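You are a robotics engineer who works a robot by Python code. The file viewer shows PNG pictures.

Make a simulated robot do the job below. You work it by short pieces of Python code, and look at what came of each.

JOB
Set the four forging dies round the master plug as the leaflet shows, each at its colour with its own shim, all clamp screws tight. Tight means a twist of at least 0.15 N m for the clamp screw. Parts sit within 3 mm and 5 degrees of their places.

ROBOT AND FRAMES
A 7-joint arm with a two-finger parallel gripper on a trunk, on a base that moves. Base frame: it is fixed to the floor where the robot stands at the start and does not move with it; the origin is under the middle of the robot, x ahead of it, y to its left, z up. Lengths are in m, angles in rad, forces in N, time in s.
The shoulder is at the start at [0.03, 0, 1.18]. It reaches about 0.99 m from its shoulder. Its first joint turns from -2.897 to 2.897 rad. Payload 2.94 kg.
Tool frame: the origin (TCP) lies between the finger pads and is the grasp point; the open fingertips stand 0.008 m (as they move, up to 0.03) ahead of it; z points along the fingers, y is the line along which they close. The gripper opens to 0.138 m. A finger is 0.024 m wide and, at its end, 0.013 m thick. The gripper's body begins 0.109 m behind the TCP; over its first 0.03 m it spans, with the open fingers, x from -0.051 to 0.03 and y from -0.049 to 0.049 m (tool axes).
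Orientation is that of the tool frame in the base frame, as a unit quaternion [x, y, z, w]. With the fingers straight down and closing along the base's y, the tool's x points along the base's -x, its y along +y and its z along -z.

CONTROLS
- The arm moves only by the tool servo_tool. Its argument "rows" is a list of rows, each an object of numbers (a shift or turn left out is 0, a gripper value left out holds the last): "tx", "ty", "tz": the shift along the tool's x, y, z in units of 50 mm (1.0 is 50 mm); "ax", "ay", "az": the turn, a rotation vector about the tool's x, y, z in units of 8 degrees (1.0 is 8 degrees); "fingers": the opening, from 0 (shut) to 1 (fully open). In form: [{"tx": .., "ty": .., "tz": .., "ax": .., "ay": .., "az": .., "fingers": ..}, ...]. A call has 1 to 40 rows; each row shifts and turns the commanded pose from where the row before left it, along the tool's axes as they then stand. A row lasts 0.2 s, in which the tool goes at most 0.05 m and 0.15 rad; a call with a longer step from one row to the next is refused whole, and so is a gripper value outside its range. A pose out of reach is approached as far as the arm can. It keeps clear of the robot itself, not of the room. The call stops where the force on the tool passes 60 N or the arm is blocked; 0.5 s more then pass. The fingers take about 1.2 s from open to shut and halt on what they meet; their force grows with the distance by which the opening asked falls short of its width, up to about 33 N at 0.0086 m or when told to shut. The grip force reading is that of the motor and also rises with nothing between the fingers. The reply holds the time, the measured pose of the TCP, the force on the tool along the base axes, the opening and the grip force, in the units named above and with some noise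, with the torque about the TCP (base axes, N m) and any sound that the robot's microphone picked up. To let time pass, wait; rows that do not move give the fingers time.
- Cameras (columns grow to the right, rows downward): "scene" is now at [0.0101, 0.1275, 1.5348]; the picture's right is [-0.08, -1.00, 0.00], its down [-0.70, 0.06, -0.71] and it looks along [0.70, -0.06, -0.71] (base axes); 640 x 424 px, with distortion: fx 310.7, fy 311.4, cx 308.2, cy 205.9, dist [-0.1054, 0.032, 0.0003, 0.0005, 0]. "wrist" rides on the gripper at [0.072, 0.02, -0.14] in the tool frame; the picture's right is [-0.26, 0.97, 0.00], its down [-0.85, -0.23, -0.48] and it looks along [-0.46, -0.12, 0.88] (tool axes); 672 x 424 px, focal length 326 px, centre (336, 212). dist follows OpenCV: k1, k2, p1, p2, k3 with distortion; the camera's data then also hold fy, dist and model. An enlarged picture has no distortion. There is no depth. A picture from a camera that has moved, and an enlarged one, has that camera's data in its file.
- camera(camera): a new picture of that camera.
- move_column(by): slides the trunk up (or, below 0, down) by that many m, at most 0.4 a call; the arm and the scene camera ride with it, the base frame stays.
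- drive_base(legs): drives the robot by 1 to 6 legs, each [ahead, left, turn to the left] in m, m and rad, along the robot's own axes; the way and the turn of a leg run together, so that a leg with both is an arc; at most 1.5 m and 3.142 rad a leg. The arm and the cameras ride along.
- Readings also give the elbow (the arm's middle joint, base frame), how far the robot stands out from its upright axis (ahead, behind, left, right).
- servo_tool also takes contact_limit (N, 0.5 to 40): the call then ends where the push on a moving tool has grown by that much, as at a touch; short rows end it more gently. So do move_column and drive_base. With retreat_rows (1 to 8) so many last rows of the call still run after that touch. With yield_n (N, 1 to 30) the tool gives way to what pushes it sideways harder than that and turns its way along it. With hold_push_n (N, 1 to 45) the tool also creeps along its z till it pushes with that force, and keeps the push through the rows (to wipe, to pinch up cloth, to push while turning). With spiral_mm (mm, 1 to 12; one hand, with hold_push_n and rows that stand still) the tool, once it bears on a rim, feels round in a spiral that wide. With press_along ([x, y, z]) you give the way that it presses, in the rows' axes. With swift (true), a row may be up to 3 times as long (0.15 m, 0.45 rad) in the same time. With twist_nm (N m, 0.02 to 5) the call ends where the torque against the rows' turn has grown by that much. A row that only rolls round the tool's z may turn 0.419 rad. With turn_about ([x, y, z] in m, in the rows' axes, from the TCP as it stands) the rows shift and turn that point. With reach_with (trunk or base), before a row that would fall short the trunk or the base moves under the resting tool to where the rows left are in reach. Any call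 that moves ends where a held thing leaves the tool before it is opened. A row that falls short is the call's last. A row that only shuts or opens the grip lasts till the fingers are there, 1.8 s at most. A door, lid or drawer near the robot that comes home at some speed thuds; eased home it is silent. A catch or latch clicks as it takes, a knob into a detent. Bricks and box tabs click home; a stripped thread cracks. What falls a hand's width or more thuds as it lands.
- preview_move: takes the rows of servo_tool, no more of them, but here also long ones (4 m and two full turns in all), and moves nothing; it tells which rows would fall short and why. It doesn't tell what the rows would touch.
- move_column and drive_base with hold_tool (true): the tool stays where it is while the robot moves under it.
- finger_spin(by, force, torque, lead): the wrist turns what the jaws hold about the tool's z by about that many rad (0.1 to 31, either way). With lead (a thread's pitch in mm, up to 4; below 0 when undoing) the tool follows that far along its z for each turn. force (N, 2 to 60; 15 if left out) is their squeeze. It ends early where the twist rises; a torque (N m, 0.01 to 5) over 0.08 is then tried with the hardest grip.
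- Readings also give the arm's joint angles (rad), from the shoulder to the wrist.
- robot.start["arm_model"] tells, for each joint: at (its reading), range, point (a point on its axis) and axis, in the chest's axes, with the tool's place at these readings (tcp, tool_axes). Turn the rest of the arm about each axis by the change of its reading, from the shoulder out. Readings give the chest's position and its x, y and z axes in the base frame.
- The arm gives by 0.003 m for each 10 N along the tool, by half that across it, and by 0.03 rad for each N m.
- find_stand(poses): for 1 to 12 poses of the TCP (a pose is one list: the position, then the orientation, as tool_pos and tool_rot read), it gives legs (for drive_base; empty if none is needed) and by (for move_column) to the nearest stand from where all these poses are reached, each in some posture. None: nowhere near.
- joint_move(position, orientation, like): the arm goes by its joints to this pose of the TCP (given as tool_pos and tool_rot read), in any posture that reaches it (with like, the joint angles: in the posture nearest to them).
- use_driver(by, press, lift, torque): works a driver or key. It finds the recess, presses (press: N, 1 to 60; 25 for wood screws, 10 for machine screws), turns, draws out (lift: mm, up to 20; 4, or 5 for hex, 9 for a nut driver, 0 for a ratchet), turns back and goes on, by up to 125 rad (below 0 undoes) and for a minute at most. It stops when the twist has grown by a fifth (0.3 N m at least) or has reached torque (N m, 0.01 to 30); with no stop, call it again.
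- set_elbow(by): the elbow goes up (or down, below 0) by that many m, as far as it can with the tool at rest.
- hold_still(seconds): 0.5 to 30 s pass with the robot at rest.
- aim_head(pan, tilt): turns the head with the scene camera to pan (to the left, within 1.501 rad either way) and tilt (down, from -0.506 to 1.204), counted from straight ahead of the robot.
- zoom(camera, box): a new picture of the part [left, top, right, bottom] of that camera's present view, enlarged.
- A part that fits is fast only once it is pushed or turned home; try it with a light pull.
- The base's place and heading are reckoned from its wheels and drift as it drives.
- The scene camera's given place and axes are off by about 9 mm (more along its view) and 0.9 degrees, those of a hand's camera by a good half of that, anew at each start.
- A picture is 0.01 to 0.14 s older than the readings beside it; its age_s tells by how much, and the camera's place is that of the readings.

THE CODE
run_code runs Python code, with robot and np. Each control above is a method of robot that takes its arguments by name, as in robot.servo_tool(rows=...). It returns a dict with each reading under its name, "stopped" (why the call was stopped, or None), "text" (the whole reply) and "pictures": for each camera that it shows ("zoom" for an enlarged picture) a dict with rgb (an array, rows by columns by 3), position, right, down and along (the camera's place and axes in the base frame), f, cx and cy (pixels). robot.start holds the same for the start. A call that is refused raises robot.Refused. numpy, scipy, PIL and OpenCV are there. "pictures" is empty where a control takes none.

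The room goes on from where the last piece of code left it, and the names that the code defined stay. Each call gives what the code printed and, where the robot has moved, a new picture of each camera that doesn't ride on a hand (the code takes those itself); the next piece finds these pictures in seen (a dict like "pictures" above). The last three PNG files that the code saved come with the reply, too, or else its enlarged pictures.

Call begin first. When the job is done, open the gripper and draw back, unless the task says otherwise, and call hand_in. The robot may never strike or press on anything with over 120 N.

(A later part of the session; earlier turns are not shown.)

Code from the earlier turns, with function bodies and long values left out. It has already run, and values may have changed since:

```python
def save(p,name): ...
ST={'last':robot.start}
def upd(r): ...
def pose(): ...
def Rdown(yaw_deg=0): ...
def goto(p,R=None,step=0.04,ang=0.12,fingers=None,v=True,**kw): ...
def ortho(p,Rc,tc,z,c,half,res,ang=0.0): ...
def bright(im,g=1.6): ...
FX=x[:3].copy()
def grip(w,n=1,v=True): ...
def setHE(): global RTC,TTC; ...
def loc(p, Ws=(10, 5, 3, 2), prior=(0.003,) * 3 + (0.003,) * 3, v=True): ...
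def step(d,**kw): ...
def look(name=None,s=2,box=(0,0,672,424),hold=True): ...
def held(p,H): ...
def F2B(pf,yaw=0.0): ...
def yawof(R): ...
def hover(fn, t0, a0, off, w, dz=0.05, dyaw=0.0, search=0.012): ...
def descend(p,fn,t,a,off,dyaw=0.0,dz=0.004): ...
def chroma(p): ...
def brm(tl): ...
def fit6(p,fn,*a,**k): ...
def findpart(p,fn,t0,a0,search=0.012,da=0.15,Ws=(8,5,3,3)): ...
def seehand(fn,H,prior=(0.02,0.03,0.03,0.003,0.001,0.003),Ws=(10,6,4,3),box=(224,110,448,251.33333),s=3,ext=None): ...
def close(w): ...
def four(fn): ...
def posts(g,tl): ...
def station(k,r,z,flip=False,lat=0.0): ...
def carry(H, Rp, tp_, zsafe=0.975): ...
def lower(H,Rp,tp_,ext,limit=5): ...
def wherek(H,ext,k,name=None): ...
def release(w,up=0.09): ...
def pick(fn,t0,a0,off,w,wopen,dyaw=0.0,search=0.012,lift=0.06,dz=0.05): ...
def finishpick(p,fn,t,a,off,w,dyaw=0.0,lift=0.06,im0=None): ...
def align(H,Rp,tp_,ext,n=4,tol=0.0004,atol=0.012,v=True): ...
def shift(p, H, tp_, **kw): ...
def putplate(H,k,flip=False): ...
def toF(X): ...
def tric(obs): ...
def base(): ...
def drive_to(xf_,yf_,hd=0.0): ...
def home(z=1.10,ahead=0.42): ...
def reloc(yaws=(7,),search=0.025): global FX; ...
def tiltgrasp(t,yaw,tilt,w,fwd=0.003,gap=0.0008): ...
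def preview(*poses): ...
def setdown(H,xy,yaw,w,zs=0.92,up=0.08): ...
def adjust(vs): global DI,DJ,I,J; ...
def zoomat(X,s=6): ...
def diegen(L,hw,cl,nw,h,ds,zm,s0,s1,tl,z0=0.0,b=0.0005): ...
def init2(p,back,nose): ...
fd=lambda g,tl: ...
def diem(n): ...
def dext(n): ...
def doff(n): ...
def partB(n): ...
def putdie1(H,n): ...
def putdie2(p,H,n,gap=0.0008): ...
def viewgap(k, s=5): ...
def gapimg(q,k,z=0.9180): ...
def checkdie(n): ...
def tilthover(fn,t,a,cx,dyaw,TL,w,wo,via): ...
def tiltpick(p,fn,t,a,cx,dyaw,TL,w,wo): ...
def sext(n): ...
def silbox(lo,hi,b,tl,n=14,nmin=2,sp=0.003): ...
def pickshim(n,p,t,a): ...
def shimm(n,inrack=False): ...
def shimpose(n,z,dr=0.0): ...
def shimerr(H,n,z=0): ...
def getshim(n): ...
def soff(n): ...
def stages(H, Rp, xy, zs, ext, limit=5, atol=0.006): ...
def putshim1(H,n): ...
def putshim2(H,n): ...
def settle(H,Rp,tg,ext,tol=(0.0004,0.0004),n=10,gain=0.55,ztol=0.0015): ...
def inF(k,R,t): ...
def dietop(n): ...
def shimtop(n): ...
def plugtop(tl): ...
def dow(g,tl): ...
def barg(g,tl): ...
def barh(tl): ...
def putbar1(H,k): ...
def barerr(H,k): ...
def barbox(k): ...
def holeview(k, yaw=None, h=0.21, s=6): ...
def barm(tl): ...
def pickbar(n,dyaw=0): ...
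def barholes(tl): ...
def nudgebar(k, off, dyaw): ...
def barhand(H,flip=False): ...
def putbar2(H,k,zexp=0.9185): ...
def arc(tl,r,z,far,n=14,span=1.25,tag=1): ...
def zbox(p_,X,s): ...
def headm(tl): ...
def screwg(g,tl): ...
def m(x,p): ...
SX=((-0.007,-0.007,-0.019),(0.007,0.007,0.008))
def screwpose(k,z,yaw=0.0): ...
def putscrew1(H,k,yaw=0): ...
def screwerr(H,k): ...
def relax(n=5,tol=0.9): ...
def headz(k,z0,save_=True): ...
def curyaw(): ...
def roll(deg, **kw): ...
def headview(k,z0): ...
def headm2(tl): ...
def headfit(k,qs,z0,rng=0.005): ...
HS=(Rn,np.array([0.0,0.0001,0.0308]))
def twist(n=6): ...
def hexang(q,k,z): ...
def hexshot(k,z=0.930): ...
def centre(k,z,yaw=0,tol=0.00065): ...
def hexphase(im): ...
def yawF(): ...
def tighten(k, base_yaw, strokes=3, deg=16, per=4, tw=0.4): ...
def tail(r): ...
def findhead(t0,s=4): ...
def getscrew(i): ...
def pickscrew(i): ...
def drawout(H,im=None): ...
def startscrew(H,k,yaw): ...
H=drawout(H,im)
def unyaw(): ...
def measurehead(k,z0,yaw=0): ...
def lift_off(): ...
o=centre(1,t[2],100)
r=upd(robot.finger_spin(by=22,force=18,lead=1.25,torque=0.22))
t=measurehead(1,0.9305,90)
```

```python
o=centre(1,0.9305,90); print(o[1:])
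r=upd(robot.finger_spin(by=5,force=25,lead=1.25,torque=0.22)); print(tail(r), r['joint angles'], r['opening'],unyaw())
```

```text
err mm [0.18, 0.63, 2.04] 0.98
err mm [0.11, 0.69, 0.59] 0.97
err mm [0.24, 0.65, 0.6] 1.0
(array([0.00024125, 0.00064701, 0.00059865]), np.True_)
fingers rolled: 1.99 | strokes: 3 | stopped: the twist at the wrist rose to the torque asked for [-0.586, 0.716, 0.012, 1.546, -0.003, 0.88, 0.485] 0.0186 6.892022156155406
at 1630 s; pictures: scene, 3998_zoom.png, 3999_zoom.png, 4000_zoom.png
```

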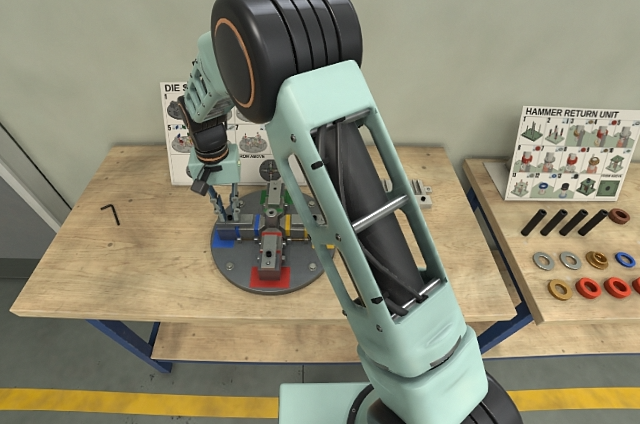

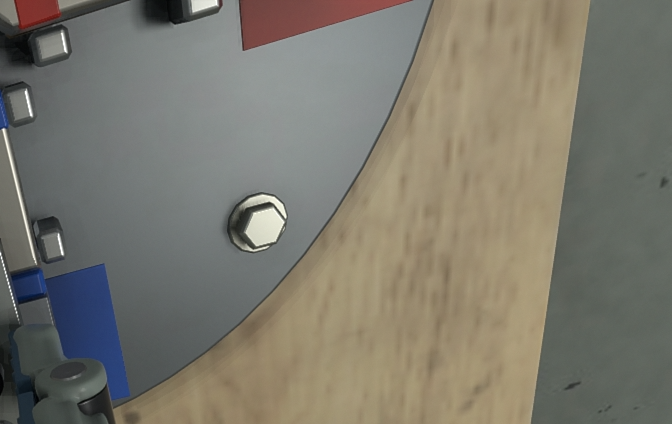

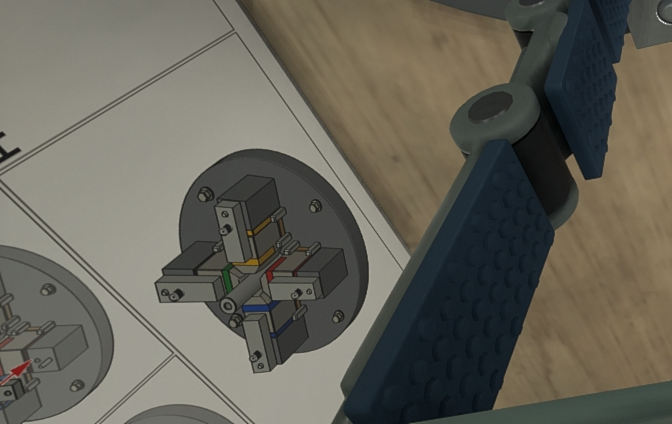

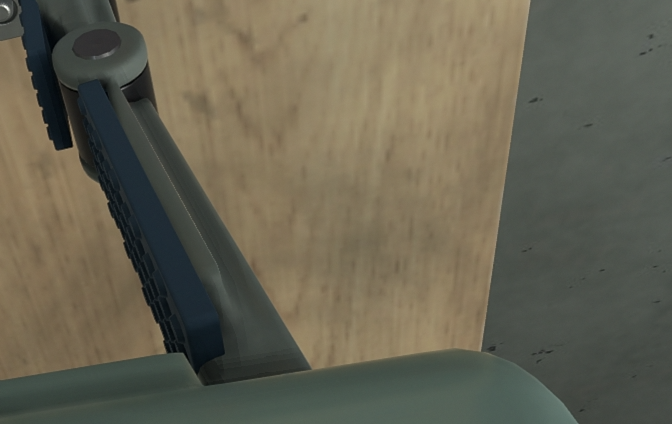

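```python
o=centre(1,0.9305,unyaw()); print(o[1:])
r=upd(robot.finger_spin(by=2,force=33,lead=1.25,torque=0.23)); print(tail(r), r['joint angles'], r['opening'],unyaw())
t=measurehead(1,0.9302,100); print(yawF())
```

```text
err mm [-0.06, -0.11, -0.14] 0.94
(array([-0.00005964, -0.0001093 , -0.00013921]), np.True_)
fingers rolled: 0.035 | strokes: 2 | stopped: the twist at the wrist rose to the torque asked for [-0.604, 0.716, -0.014, 1.548, 0.019, 0.88, 0.586] 0.0189 0.2200532176867398
head: off axis [-0.06  0.09] under head z 930.17 {'n': 86, 'med': 0.68, 'inl': 0.7}
99.8039744268853
at 1646 s; pictures: scene, b.png
```

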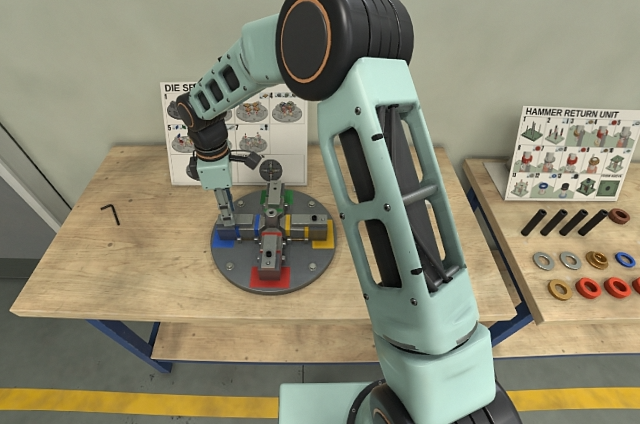

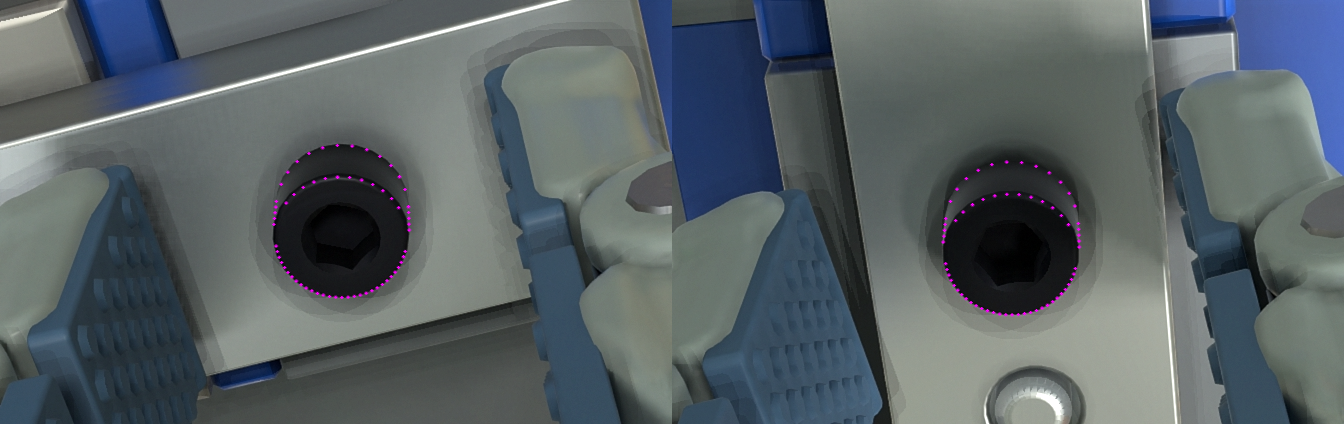

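```python
lift_off(); print(yawF(),ST['last']['joint angles'])
H,im=pickscrew(3); H=drawout(H,im); print(H[1], ST['last']['opening'])
```

```text
-0.008656462561049239 [-0.56, 0.597, 0.051, 1.489, -0.026, 1.054, 0.623]
[-0.41  0.92 -4.81] [0.0019 0.0065 0.0023] {'n': 37, 'med': 0.23, 'inl': 0.92, 'dz': np.float64(0.02)}
[-0.1   0.07 -0.8 ] [0.0023 0.0041 0.0046] {'n': 28, 'med': 0.3, 'inl': 0.93, 'dz': np.float64(0.02)}
[-0.2   1.08 -0.86] [0.0019 0.0067 0.0047] {'n': 28, 'med': 0.32, 'inl': 0.96, 'dz': np.float64(0.04)}
[-0.15  1.07 -0.85] [0.0018 0.0068 0.0047] {'n': 26, 'med': 0.41, 'inl': 0.92, 'dz': np.float64(0.03)}
[ 1.11  0.1  -0.12] [0.0015 0.0049 0.0027] {'n': 27, 'med': 0.45, 'inl': 0.93, 'dz': np.float64(0.04)}
[-0.26  0.05  0.7 ] [0.0007 0.0057 0.0045] {'n': 29, 'med': 0.14, 'inl': 0.93, 'dz': np.float64(0.01)}
[-0.26  0.01  0.6 ] [0.0007 0.0056 0.0045] {'n': 29, 'med': 0.17, 'inl': 0.9, 'dz': np.float64(0.02)}
[-0.1   0.11 -0.25] [0.0007 0.0057 0.0045] {'n': 24, 'med': 0.28, 'inl': 0.96, 'dz': np.float64(0.02)}
head in hand [-0.0604414  0.2       28.9150546]
t 1666.0 pos [0.9302, -0.4108, 0.9011] rot [-0.061, 0.998, 0.0, -0.003] F [0.4, 0.1, 1.7] M [0.01, -0.04, 0.01] open 0.0115 grip 32.9 stopped None
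t 1667.8 pos [0.9313, -0.4089, 0.9298] rot [-0.061, 0.998, 0.0, -0.003] F [-0.4, -0.7, -0.6] M [0.01, 0.03, 0.02] open 0.0115 grip 33.1 stopped None
in hand [ 0.52 -5.3   0.27  0.28 28.9  16.5 ] {'n': 31, 'med': 0.2, 'inl': 0.84}
[0.00026524 0.0001     0.02889792] 0.0115
at 1669 s; pictures: scene, a.png
```

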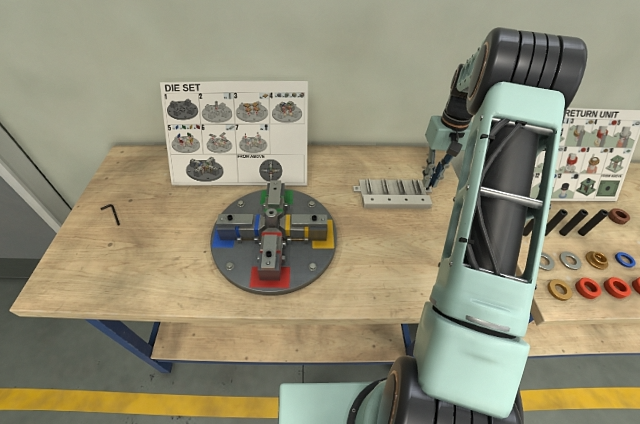

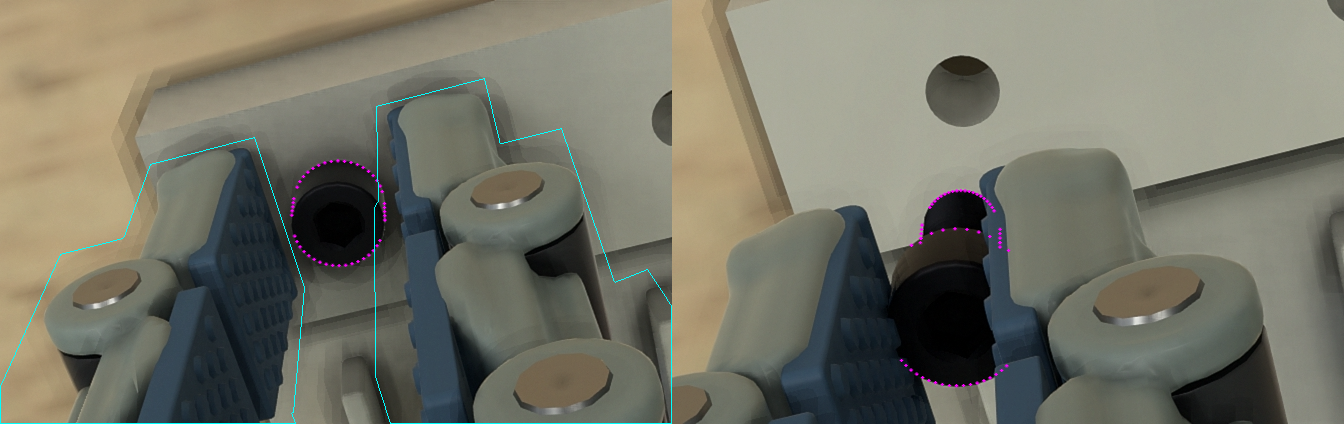

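```python
import cv2
s=seen['scene']; print({k:v for k,v in s.items() if k!='rgb'})
K=np.array([[s['f'],0,s['cx']],[0,s.get('fy',s['f']),s['cy']],[0,0,1]]); D=np.array(s.get('dist',[0]*5),float)
def sray(u,v):
    n=cv2.undistortPoints(np.array([[[u,v]]],float),K,D)[0,0]
    return np.array(s['right'])*n[0]+np.array(s['down'])*n[1]+np.array(s['along'])
o=np.array(s['position'])
def onz(u,v,z): d=sray(u,v); return o+d*(z-o[2])/d[2]
bl,br=onz(172,186,0.8505),onz(306,185,0.8505); w=np.linalg.norm(bl-br); print(toF(bl),toF(br),w)
for z in np.arange(1.0,1.2,0.02):
    a,b=onz(160,82,z),onz(308,81,z); print(round(z,2),toF(a).round(3),toF(b).round(3),round(np.linalg.norm(a-b),3))
ok=putscrew1(H,0); print(ok)
```

```text
{'position': array([ 0.2927, -0.1335,  1.5299]), 'right': array([ 0.124 , -0.9923,  0.    ]), 'down': array([-0.7457, -0.0932, -0.6597]), 'along': array([ 0.6546,  0.0818, -0.7515]), 'f': 310.7, 'cx': 308.2, 'cy': 205.9, 'fy': 311.4, 'dist': array([-0.1054,  0.032 ,  0.0003,  0.0005,  0.    ]), 'model': 'radial', 'age_s': 0.025}
[0.19729374 0.35830808 0.8505    ] [ 0.20234082 -0.06428085  0.8505    ] 0.4226190674271587
1.0 [0.593 0.482 1.   ] [ 0.582 -0.068  1.   ] 0.55
1.02 [0.552 0.461 1.02 ] [ 0.542 -0.068  1.02 ] 0.529
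1.04 [0.512 0.44  1.04 ] [ 0.502 -0.069  1.04 ] 0.508
1.06 [0.471 0.419 1.06 ] [ 0.462 -0.069  1.06 ] 0.488
1.08 [0.431 0.398 1.08 ] [ 0.422 -0.069  1.08 ] 0.467
1.1 [0.39  0.377 1.1  ] [ 0.381 -0.069  1.1  ] 0.446
1.12 [0.35  0.356 1.12 ] [ 0.341 -0.07   1.12 ] 0.425
1.14 [0.309 0.335 1.14 ] [ 0.301 -0.07   1.14 ] 0.405
1.16 [0.269 0.314 1.16 ] [ 0.261 -0.07   1.16 ] 0.384
1.18 [0.228 0.293 1.18 ] [ 0.221 -0.07   1.18 ] 0.363
err mm [2.79, 0.35, 994.75] [0.0011, 0.0004, -0.0044] 0.99 [0.23, -0.41, -0.21]
err mm [-0.8, -0.64, 969.63] [-0.001, -0.0023, 0.0045] 0.95 [-0.24, 0.34, 0.37]
err mm [0.7, -0.65, 958.93] [-0.0004, 0.0, -0.0039] 0.94 [0.14, -0.34, 0.28]
err mm [0.59, -0.75, 6.98] 0.95
err mm [-0.57, -0.71, 0.84] 0.88
err mm [-0.5, 0.43, -0.17] 0.9
err mm [0.53, 0.42, -0.27] 0.93
err mm [0.65, 0.47, 0.75] 0.93
err mm [-0.1, 0.29, -0.07] 0.92
[-0.0009 -0.0018 -0.0042] [-0.354, 0.794, 0.002, 1.33, -0.003, 1.014, 0.368]
True
at 1683 s; pictures: scene, b.png
```

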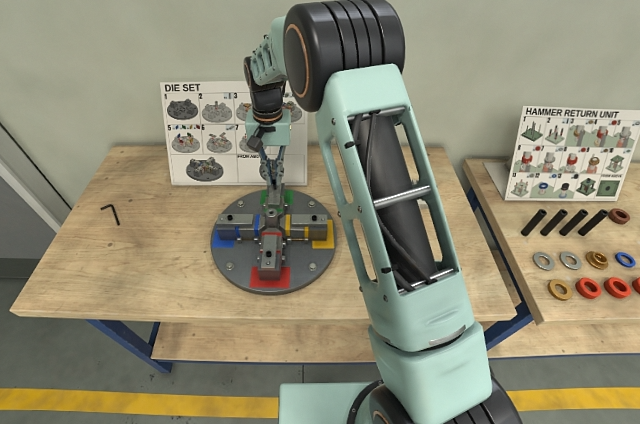

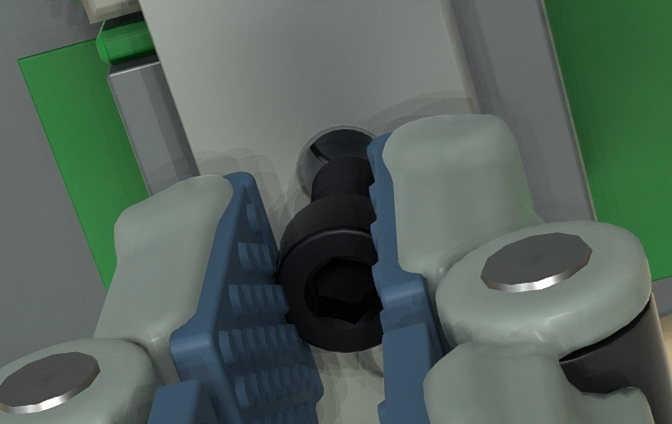

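```python
startscrew(H,0,90); print(unyaw(),ST['last']['joint angles'])
t=measurehead(0,0.9347,90); print(unyaw(),ST['last']['joint angles'])
```

```text
err mm [0.44, -0.09, 0.01] 0.9
err mm [-0.61, -0.15, -0.0] 0.89
err mm [0.41, 0.22, -0.28] 0.9
err mm [0.38, 0.06, -0.02] 0.92
err mm [-0.56, 0.11, -0.4] 0.91
err mm [0.46, -0.11, 1.01] 0.91
err mm [0.45, -0.09, 0.07] 0.89
err mm [0.44, -0.07, 0.15] 0.86
err mm [0.05, 0.73, -0.71] 0.89
err mm [0.09, -0.38, -0.75] 0.85
err mm [0.06, -0.62, 0.5] 0.89
err mm [-0.94, 0.48, 0.47] 0.89
err mm [0.12, -0.42, -0.1] 0.91
[-0.138, 0.822, 0.353, 1.33, -0.297, 1.037, -1.025]
None
screw [0.28, 0.08, 941.33] lean [-0.0006 -0.0029] 0.8 F [0.25, 0.27, 0.14] M [0.01, 0.0, -0.01]
stopped in row 6: the force on the tool changed by as much as was asked; the commanded pose now lies on the row's line, as far along as the tool got
screw [0.05, -0.43, 936.99] lean [-0.0002 -0.0029] 0.83 F [0.21, -0.04, 0.1] M [0.02, 0.01, -0.01]
F [-0.03 -0.07  0.  ] [0.0, -0.01, -0.01]
fingers rolled: 6.301 | strokes: 3 [-0.56, 0.848, -0.346, 1.333, 0.311, 1.016, 1.752]
-90.93795987923593 [-0.56, 0.848, -0.346, 1.333, 0.311, 1.016, 1.752]
head: off axis [0.07 0.09] under head z 934.57 {'n': 75, 'med': 0.78, 'inl': 0.53}
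90.0329551238516 [-0.136, 0.843, 0.358, 1.335, -0.307, 1.021, -1.023]
at 1726 s; pictures: scene, b.png
```

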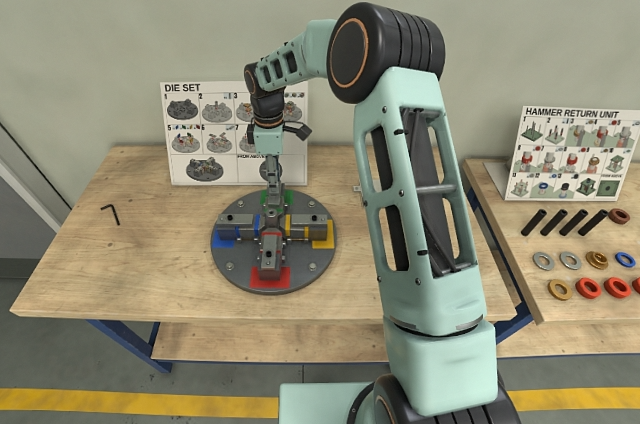

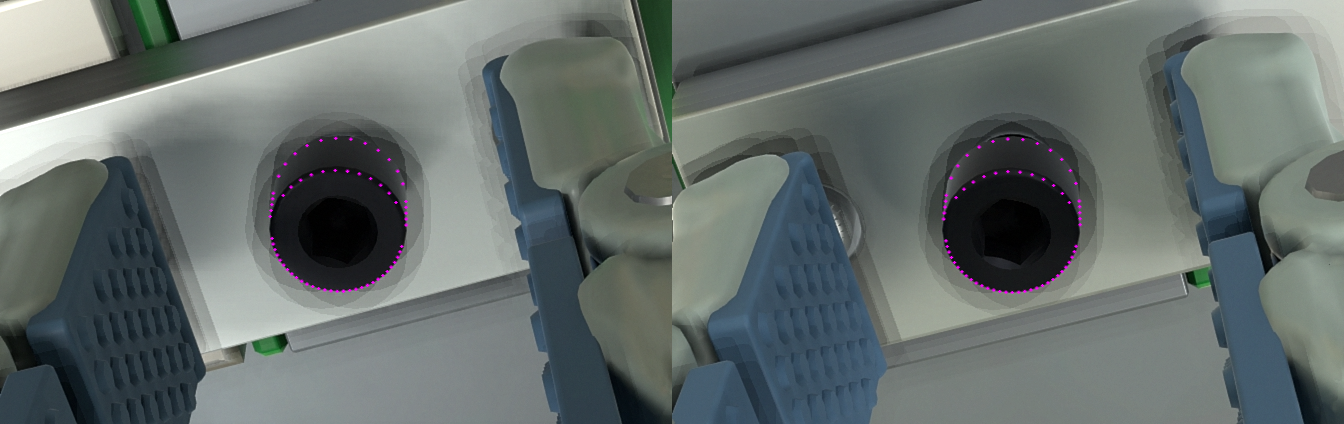

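```python
o=centre(0,t[2],90); print(o[1:])
r=upd(robot.finger_spin(by=21,force=18,lead=1.25,torque=0.22)); print(tail(r), r['joint angles'], r['opening'],unyaw())
t=measurehead(0,0.9305,90); print(yawF(),ST['last']['joint angles'])
```

```text
err mm [0.07, -0.82, 2.59] 0.85
err mm [0.14, -0.89, 0.45] 0.9
err mm [0.03, -0.75, 0.79] 0.9
err mm [-0.07, -0.18, 0.04] 0.84
(array([-0.00006624, -0.0001822 ,  0.00004078]), np.True_)
fingers rolled: 20.996 | strokes: 8 [-0.419, 0.836, -0.106, 1.321, 0.093, 1.0, 0.897] 0.0188 -34.0716909747658
head: off axis [-0.18  0.09] under head z 930.32 {'n': 84, 'med': 0.93, 'inl': 0.52}
90.03488358165305 [-0.133, 0.857, 0.37, 1.325, -0.33, 1.028, -1.005]
at 1798 s; pictures: scene, b.png
```

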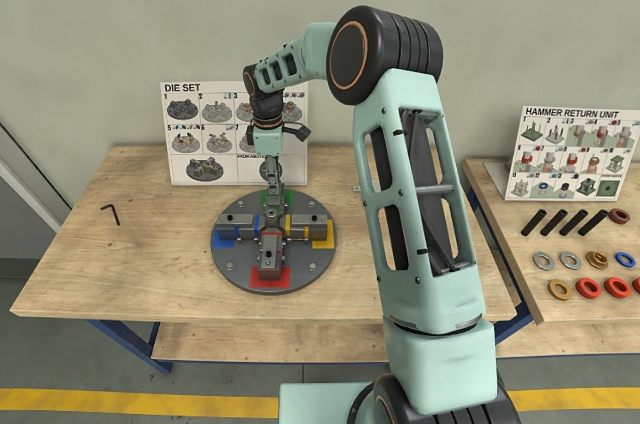

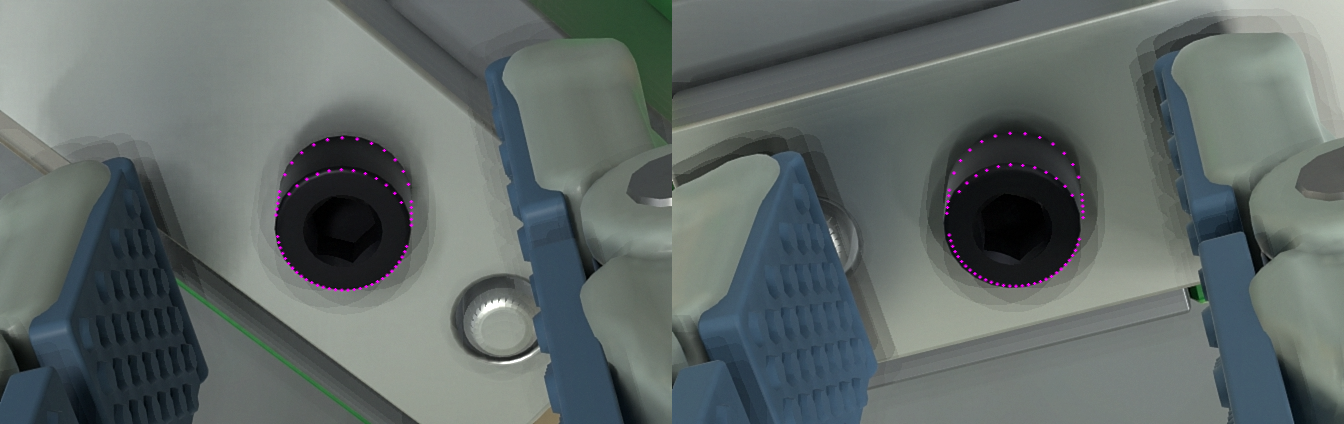

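```python
o=centre(0,0.9305,90); print(o[1:])
r=upd(robot.finger_spin(by=5,force=25,lead=1.25,torque=0.22)); print(tail(r), r['joint angles'], r['opening'],unyaw())
```

```text
err mm [0.19, -0.29, 2.05] 0.85
err mm [-0.82, 0.71, 1.03] 0.83
err mm [0.2, 0.7, 0.13] 0.83
err mm [0.19, -0.35, 0.13] 0.87
(array([ 0.00019254, -0.00034959,  0.00013159]), np.True_)
fingers rolled: 3.194 | strokes: 3 | stopped: the twist at the wrist rose to the torque asked for [-0.595, 0.864, -0.403, 1.335, 0.363, 1.014, 2.042] 0.0185 -109.43829614111127
at 1820 s; pictures: scene, 4367_zoom.png, 4368_zoom.png, 4369_zoom.png
```

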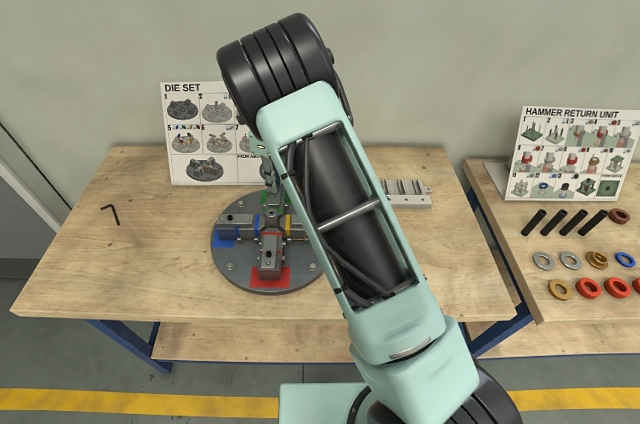

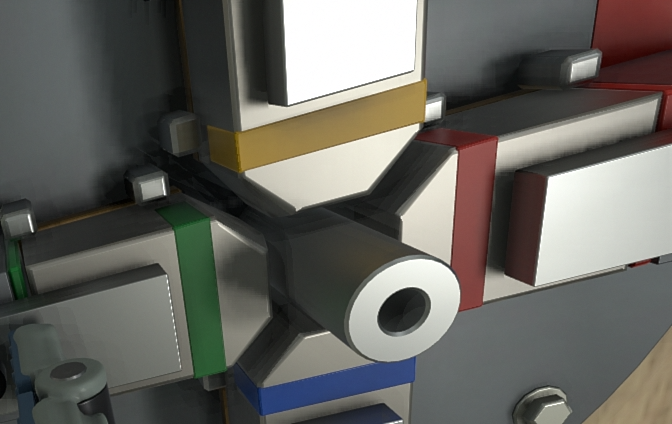

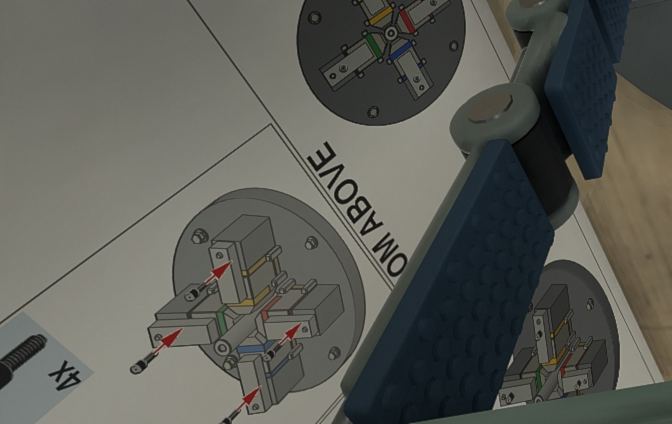

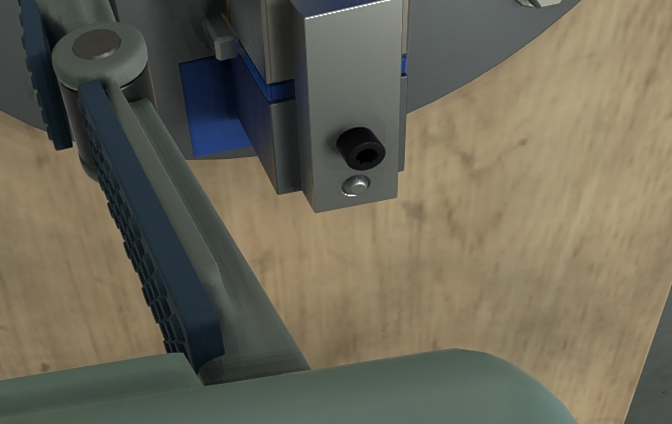

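```python
t=measurehead(0,0.9302,10)
o=centre(0,0.9305,10); print(o[1:])
r=upd(robot.finger_spin(by=2,force=33,lead=1.25,torque=0.23)); print(tail(r), r['joint angles'], r['opening'],unyaw())
t=measurehead(0,0.9302,120); print(yawF())
```

```text
head: off axis [0.17 0.05] under head z 929.92 {'n': 89, 'med': 0.56, 'inl': 0.65}
err mm [0.32, -0.73, 1.84] 0.92
err mm [-0.74, 0.54, 1.06] 0.97
err mm [-0.76, 0.57, 1.04] 0.96
err mm [0.19, -0.0, 0.4] 0.93
(array([ 0.00018737, -0.00000338,  0.00039873]), np.True_)
fingers rolled: 0.035 | strokes: 2 | stopped: the twist at the wrist rose to the torque asked for [-0.347, 0.82, 0.014, 1.346, -0.019, 0.969, 0.374] 0.0189 -0.008453819117505645
head: off axis [0.06 0.01] under head z 930.01 {'n': 101, 'med': 0.64, 'inl': 0.61}
120.24743611859907
at 1845 s; pictures: scene, b.png
```

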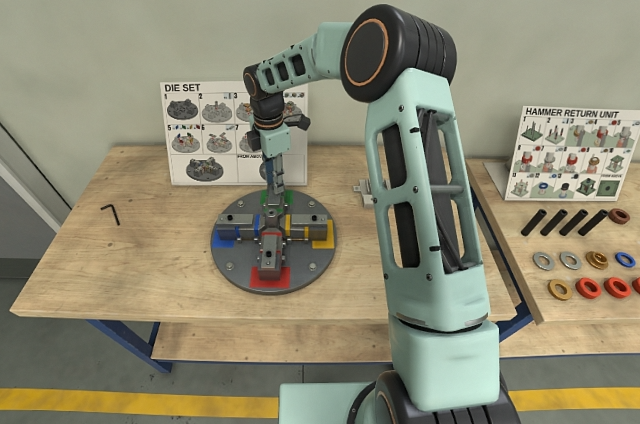

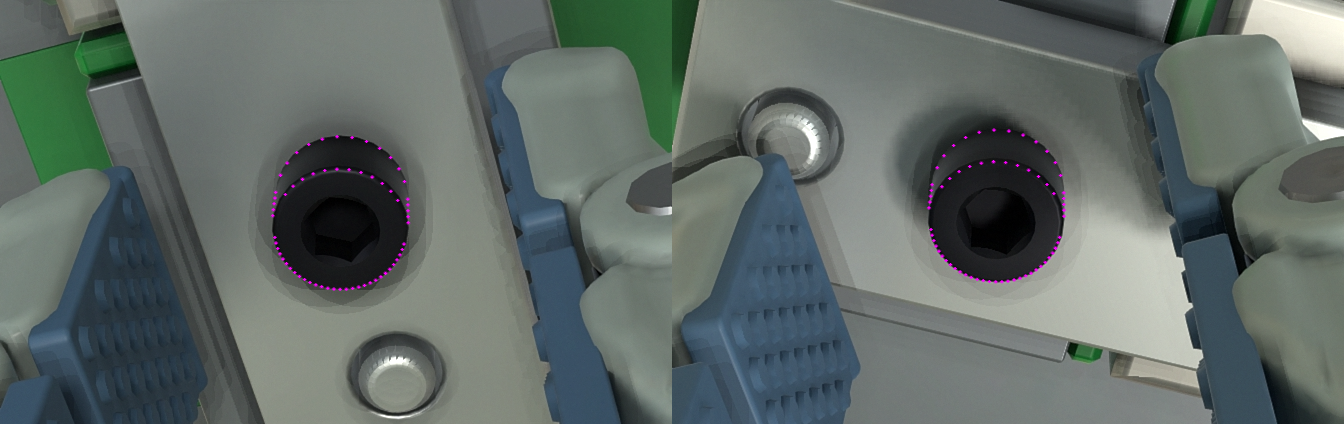

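```python
def retest(k,yaw=0,tq=0.21):
    lift_off()
    Rp,tg=screwpose(k,0.952,yaw)
    carry(HS,Rp,tg,zsafe=0.995)
    stages(HS,Rp,tg,[0.97,0.955],SX,atol=0.004)
    grip(0.021,v=False)
    settle(HS,*screwpose(k,0.942,yaw),SX,tol=(0.001,0.001),ztol=0.0015,n=6)
    o=centre(k,0.9305,yaw)
    r=upd(robot.finger_spin(by=2,force=33,lead=1.25,torque=tq)); print('RETEST',k,tail(r),r['opening'],unyaw())
    return measurehead(k,0.9302,110)
print(HS)
```

```text
(Rotation.from_matrix(array([[-1.,  0.,  0.],
                            [ 0.,  1.,  0.],
                            [ 0.,  0., -1.]])), array([0.    , 0.0001, 0.0308]))
at 1845 s; pictures: none, as the robot has not moved
```

```python
t=retest(3)
```

```text
err mm [2.78, -0.45, 994.06] [0.0009, -0.0023, 0.0049] 0.96 [-0.06, 0.36, 0.14]
err mm [-0.81, -0.56, 970.12] [0.0014, -0.0024, 0.005] 0.92 [-0.15, 0.18, -0.12]
err mm [-0.59, 0.31, 955.56] [0.0005, 0.0052, -0.0041] 0.85 [-0.11, 0.13, 0.09]
err mm [-0.61, 0.37, 13.63] 0.88
err mm [-0.44, 0.28, 0.5] 0.91
err mm [0.03, -0.85, 2.38] 0.95
err mm [1.03, -1.01, 0.53] 0.93
err mm [0.05, 0.09, 0.45] 0.99
RETEST 3 fingers rolled: 0.367 | strokes: 2 | stopped: the twist at the wrist rose to the torque asked for 0.02 -22.063385802321676
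head: off axis [-0.06  0.14] under head z 929.88 {'n': 89, 'med': 0.52, 'inl': 0.64}
at 1877 s; pictures: scene, b.png
```

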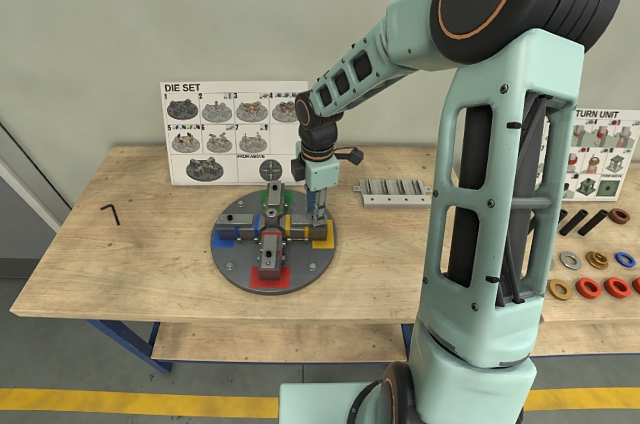

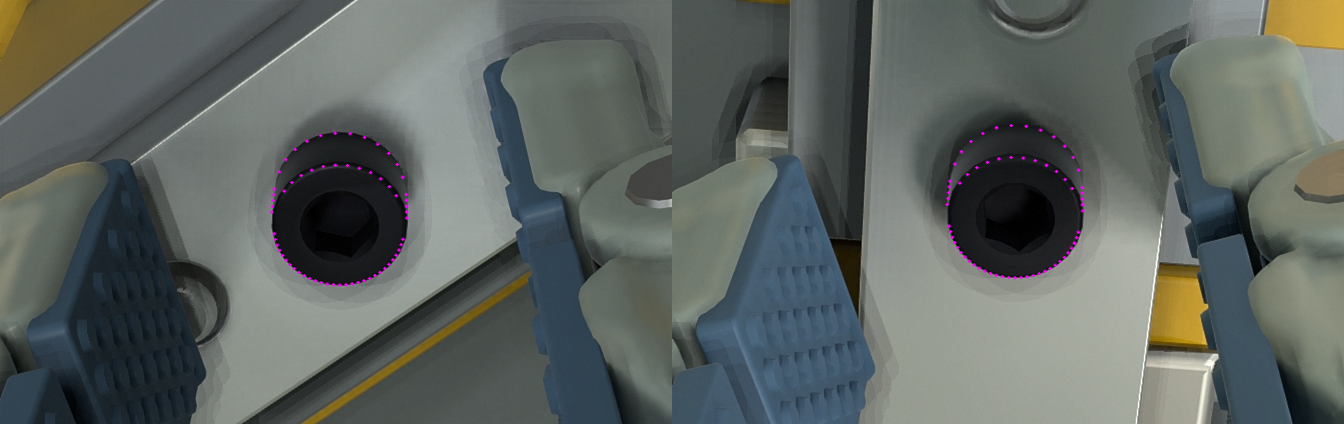

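```python
roll(unyaw()+22); 
o=centre(3,0.9305,-22)
qa=zoomat(screwpose(3,0.938)[1],6)
r=upd(robot.finger_spin(by=2,force=33,lead=1.25,torque=0.235)); print('RETEST',tail(r),r['opening'],unyaw())
roll(unyaw()+22); o=centre(3,0.9305,-22)
qb=zoomat(screwpose(3,0.938)[1],6)
save(np.hstack([bright(qa['rgb'],2.5),bright(qb['rgb'],2.5)]),'b.png')
```

```text
err mm [-0.62, 0.07, 1.91] 0.97
err mm [-0.16, -0.83, 0.88] 0.94
err mm [-0.52, 0.05, 0.82] 0.96
err mm [0.39, 0.43, -0.21] 0.99
RETEST fingers rolled: 0.017 | strokes: 2 | stopped: the twist at the wrist rose to the torque asked for 0.0186 -25.88935570446182
err mm [-0.46, -0.26, 1.81] 0.98
err mm [-0.48, -0.22, 0.75] 0.95
err mm [0.48, 0.16, -0.24] 0.99
at 1900 s; pictures: scene, b.png
```

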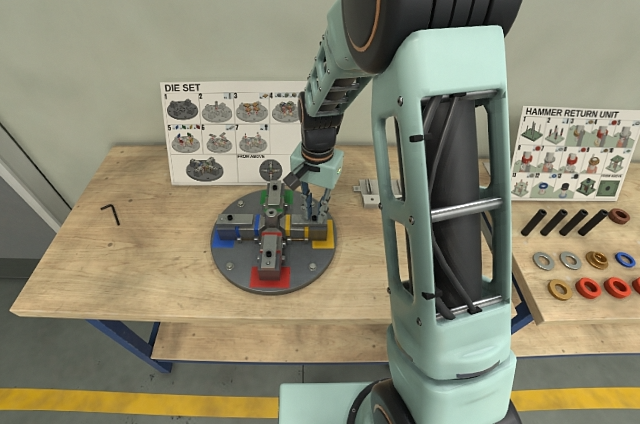

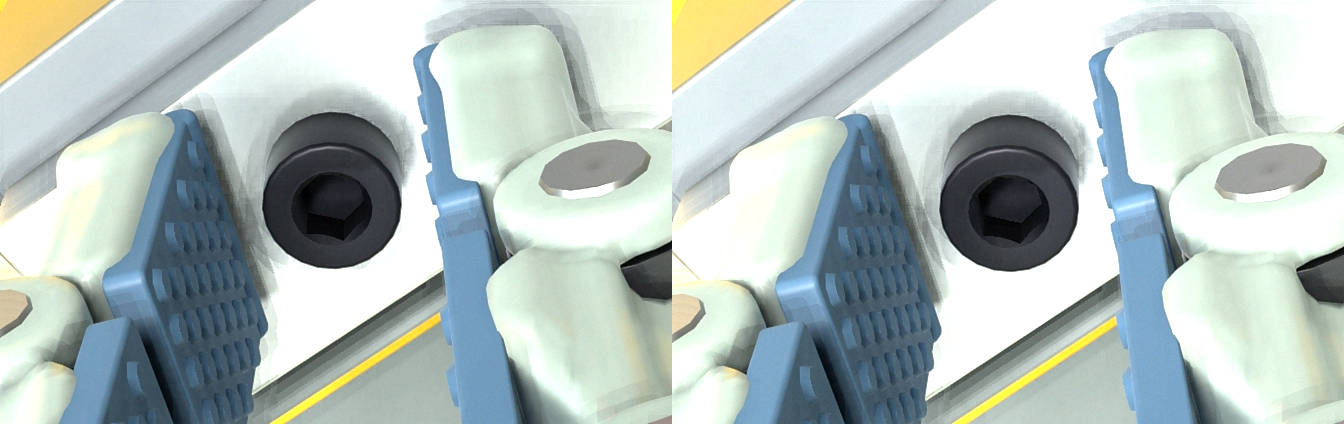

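```python
t=retest(2,yaw=18,tq=0.235)
```

```text
err mm [0.2, -0.13, 994.77] [0.0045, -0.0005, -0.0064] 0.94 [0.16, -0.43, -0.14]
err mm [1.01, 0.32, 970.67] [-0.0046, -0.0019, 0.0019] 0.94 [0.17, -0.21, 0.04]
err mm [-0.15, 0.25, 954.37] [0.0043, -0.0009, 0.0022] 0.95 [0.2, 0.28, 0.04]
err mm [-0.16, 0.22, 12.42] 0.95
err mm [-0.77, -1.04, 0.98] 0.94
err mm [0.47, -0.45, 1.09] 0.95
err mm [0.45, -0.42, 12.51] 0.94
err mm [0.25, 0.79, 1.66] 0.9
err mm [0.23, 0.77, 0.67] 0.94
err mm [-0.02, -0.2, 0.61] 0.94
err mm [-0.04, -0.16, 0.62] 0.91
err mm [-0.09, -0.22, -0.42] 0.93
RETEST 2 fingers rolled: 0.035 | strokes: 2 | stopped: the twist at the wrist rose to the torque asked for 0.0188 10.829752576205152
head: off axis [-0.17 -0.05] under head z 930.24 {'n': 74, 'med': 0.47, 'inl': 0.66}
at 1933 s; pictures: scene, b.png
```

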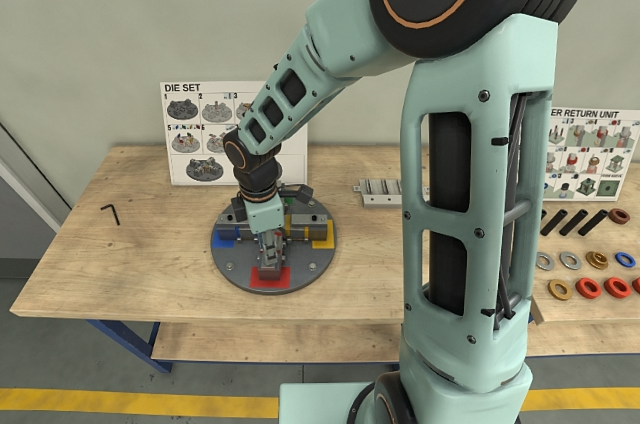

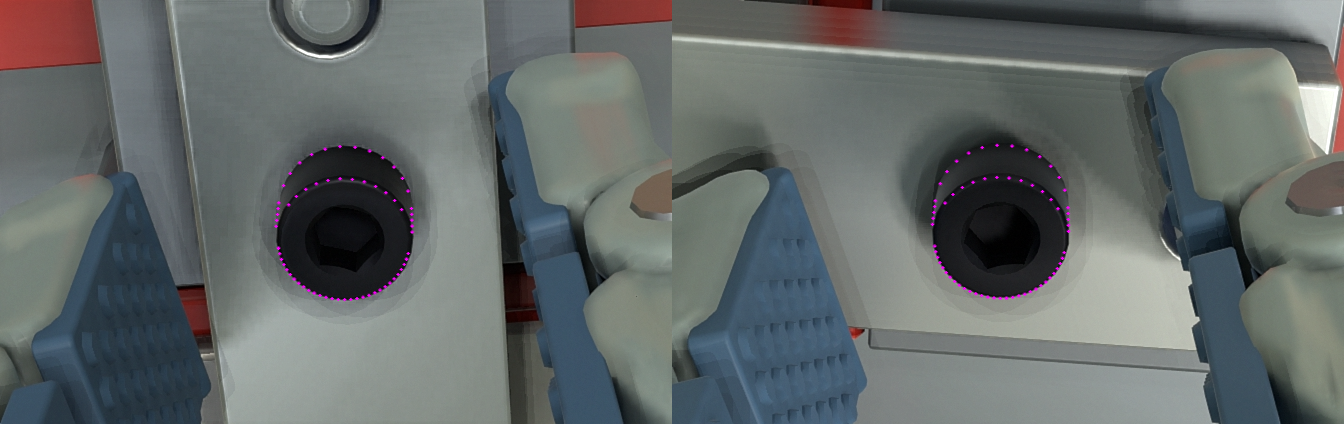

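```python
lift_off()
```

```text
at 1938 s; pictures: scene
```

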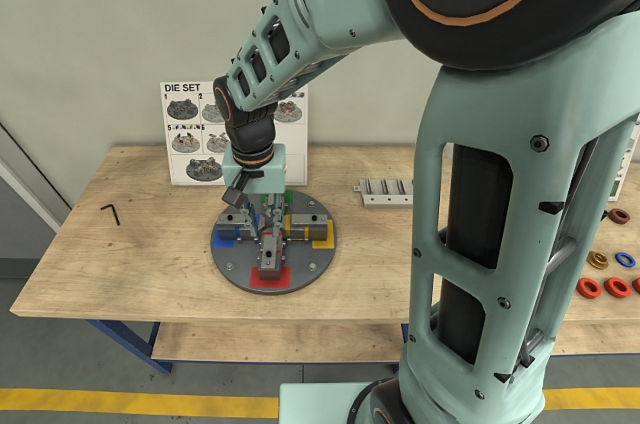

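```python
R=Rdown(np.degrees(FX[2]))
goto(pose()[0]+[0,0,0.06],R,fingers=1.0,v=False)
P=F2B([0.06,-0.02,1.13])[1]
r=goto(P,R,fingers=1.0,v=False); print(r['stopped'],r['tool_pos'],r['opening'])
q=zoomat(F2B([0,0,0.91])[1],1.35); 
q2=zoomat(F2B([0,0,0.92])[1],4)
save(np.hstack([bright(q['rgb'],1.1),bright(q2['rgb'],1.1)]),'a.png')
r=goto(F2B([-0.08,-0.26,1.13])[1],R,fingers=1.0,v=False); print(r['stopped'])
z1=robot.zoom(camera='scene',box=[200,175,350,300])['pictures']['zoom']['rgb']
z2=robot.zoom(camera='scene',box=[155,75,320,190])['pictures']['zoom']['rgb']
h=min(z1.shape[0],z2.shape[0]); save(np.hstack([z1[:h],z2[:h]]),'b.png')
```

```text
None [0.8227, -0.0144, 1.1297] 0.1376
None
at 1942 s; pictures: scene, a.png, b.png
```

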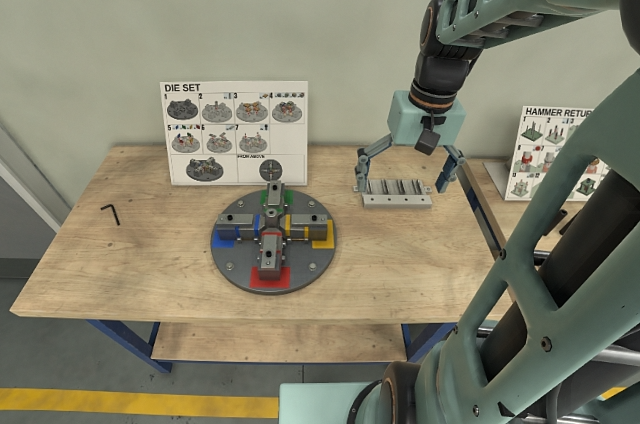

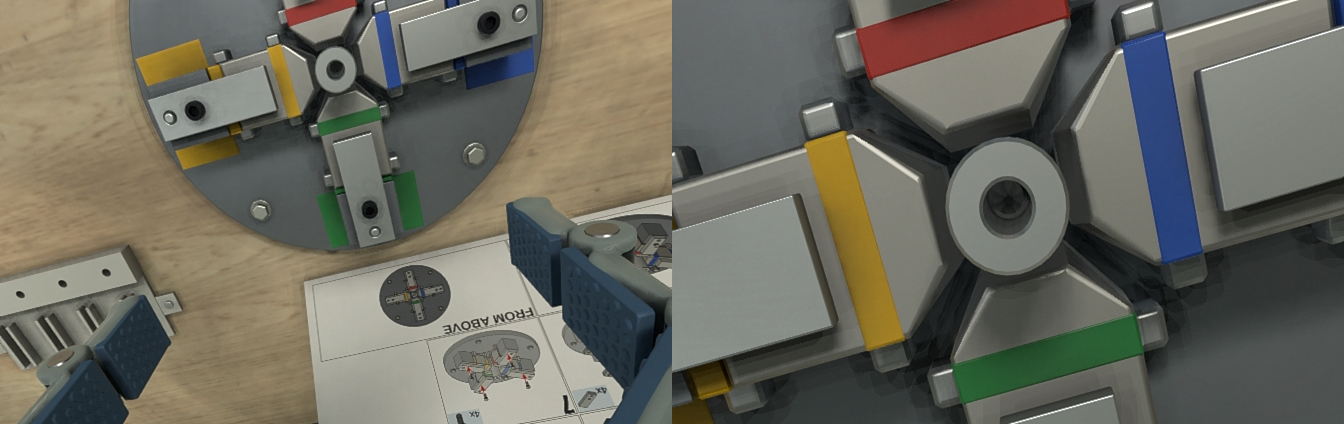

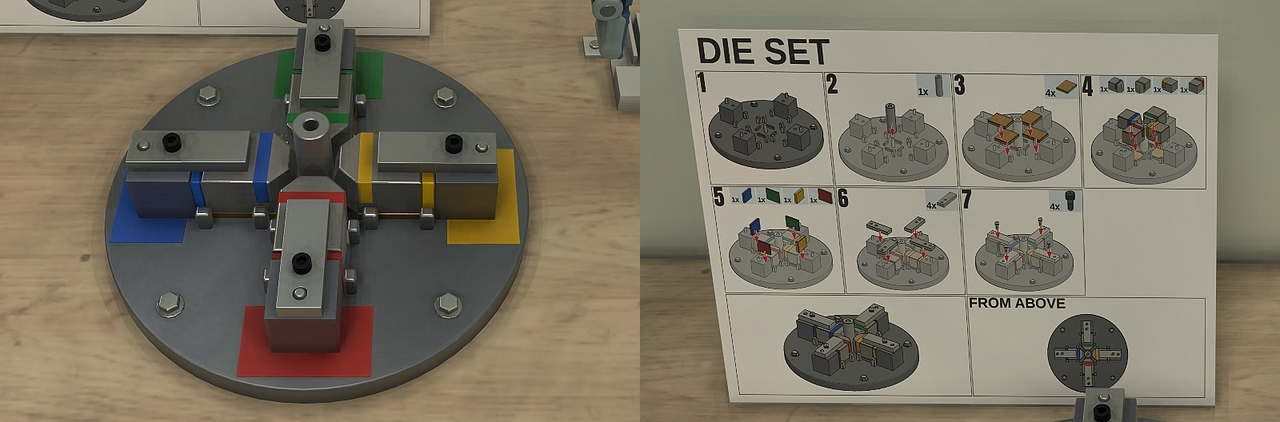

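```python
ims=[]
for k in [3,0,1,2]:
    Rs,t=station(k,0.09,0.9305); R=Rdown(np.degrees(FX[2]))
    r=goto(t+[0,0,0.23]-R.apply(TTC),R,fingers=1,v=False,step=0.03); assert not r['stopped']
    p=look(); loc(p,v=False); q=zoomat(t,3); q['Rc'],q['tc']=p['Rc'],p['tc']
    Rs,t0=station(k,0.125,0.9185,True); Rb,tt,info,E=fit6([p,q],barm,Rs,t0,prior=(0.003,0.003,0.05,0.003,0.003,0.0003),Ws=(10,6,3))
    e=Rs.inv().apply(tt-t0); e2=Rs.inv().apply(tt+Rb.apply([0.0767,0,0])-t0)-[0.0767,0,0]
    print('bar',k,'at dowel',(e*1000).round(2),'nose',(e2*1000).round(2),'deg',np.degrees((Rs.inv()*Rb).as_rotvec()).round(2),info,r['tool_pos'])
    im=bright(ortho(p,p['Rc'],p['tc'],0.9305,station(k,0.08,0)[1],0.07,0.0003,yawof(station(k,0,0)[0]))[0],1.2); ims.append(im)
save(np.vstack([np.hstack(ims[:2]),np.hstack(ims[2:])]),'a.png')
```

```text
bar 3 at dowel [ 0.11  0.26 -0.11] nose [ 0.11 -0.37 -0.24] deg [ 0.    0.1  -0.47] {'n': 91, 'med': 0.28, 'inl': 0.85} [0.8488, -0.1123, 1.0213]
bar 0 at dowel [-0.32 -0.14 -0.1 ] nose [-0.32  0.2  -0.21] deg [0.   0.08 0.25] {'n': 82, 'med': 0.47, 'inl': 0.65} [0.9266, -0.0059, 1.0164]
bar 1 at dowel [-0.28 -0.09 -1.25] nose [-0.28  0.07 -1.62] deg [0.   0.27 0.12] {'n': 93, 'med': 0.27, 'inl': 0.86} [0.8273, 0.072, 1.0197]
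bar 2 at dowel [ 0.63 -0.1  -0.49] nose [ 0.63 -0.16 -0.7 ] deg [-0.    0.15 -0.04] {'n': 55, 'med': 0.38, 'inl': 0.84} [0.7474, -0.0297, 1.0191]
at 1950 s; pictures: scene, a.png
```

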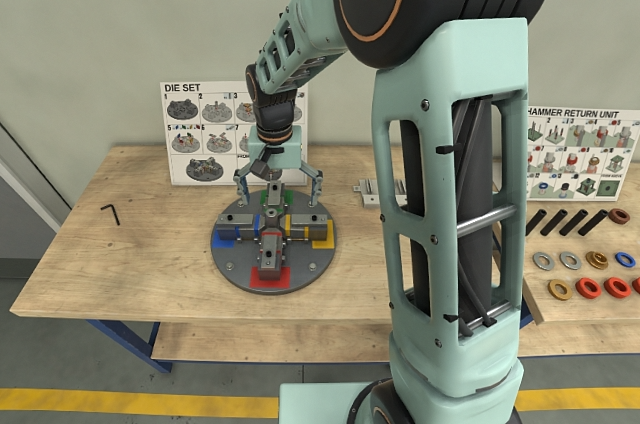

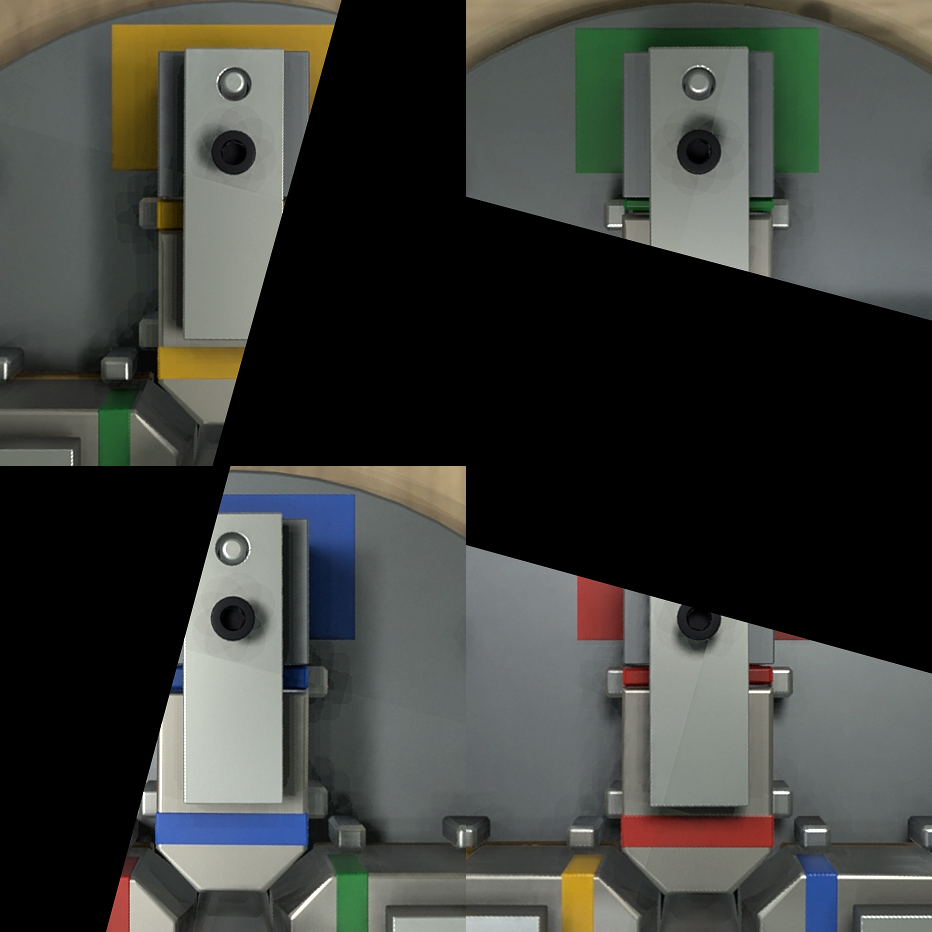

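```python
c=pose()[0]; r=goto([c[0],c[1],1.15],fingers=1.0,v=False)
r=home(z=1.15,ahead=0.42); print(r['stopped'],r['tool_pos'],r['opening'],toF(np.array(r['tool_pos'])))
r=upd(robot.hold_still(seconds=2)); print(r['mean force'])
z1=robot.zoom(camera='scene',box=[200,175,350,300])['pictures']['zoom']['rgb']; save(z1,'b.png')
```

```text
None [0.7191, -0.2165, 1.1511] 0.1376 [-0.06621716 -0.20795257  1.1511    ]
[0.11, 0.06, -0.08]
at 1955 s; pictures: scene, b.png
```

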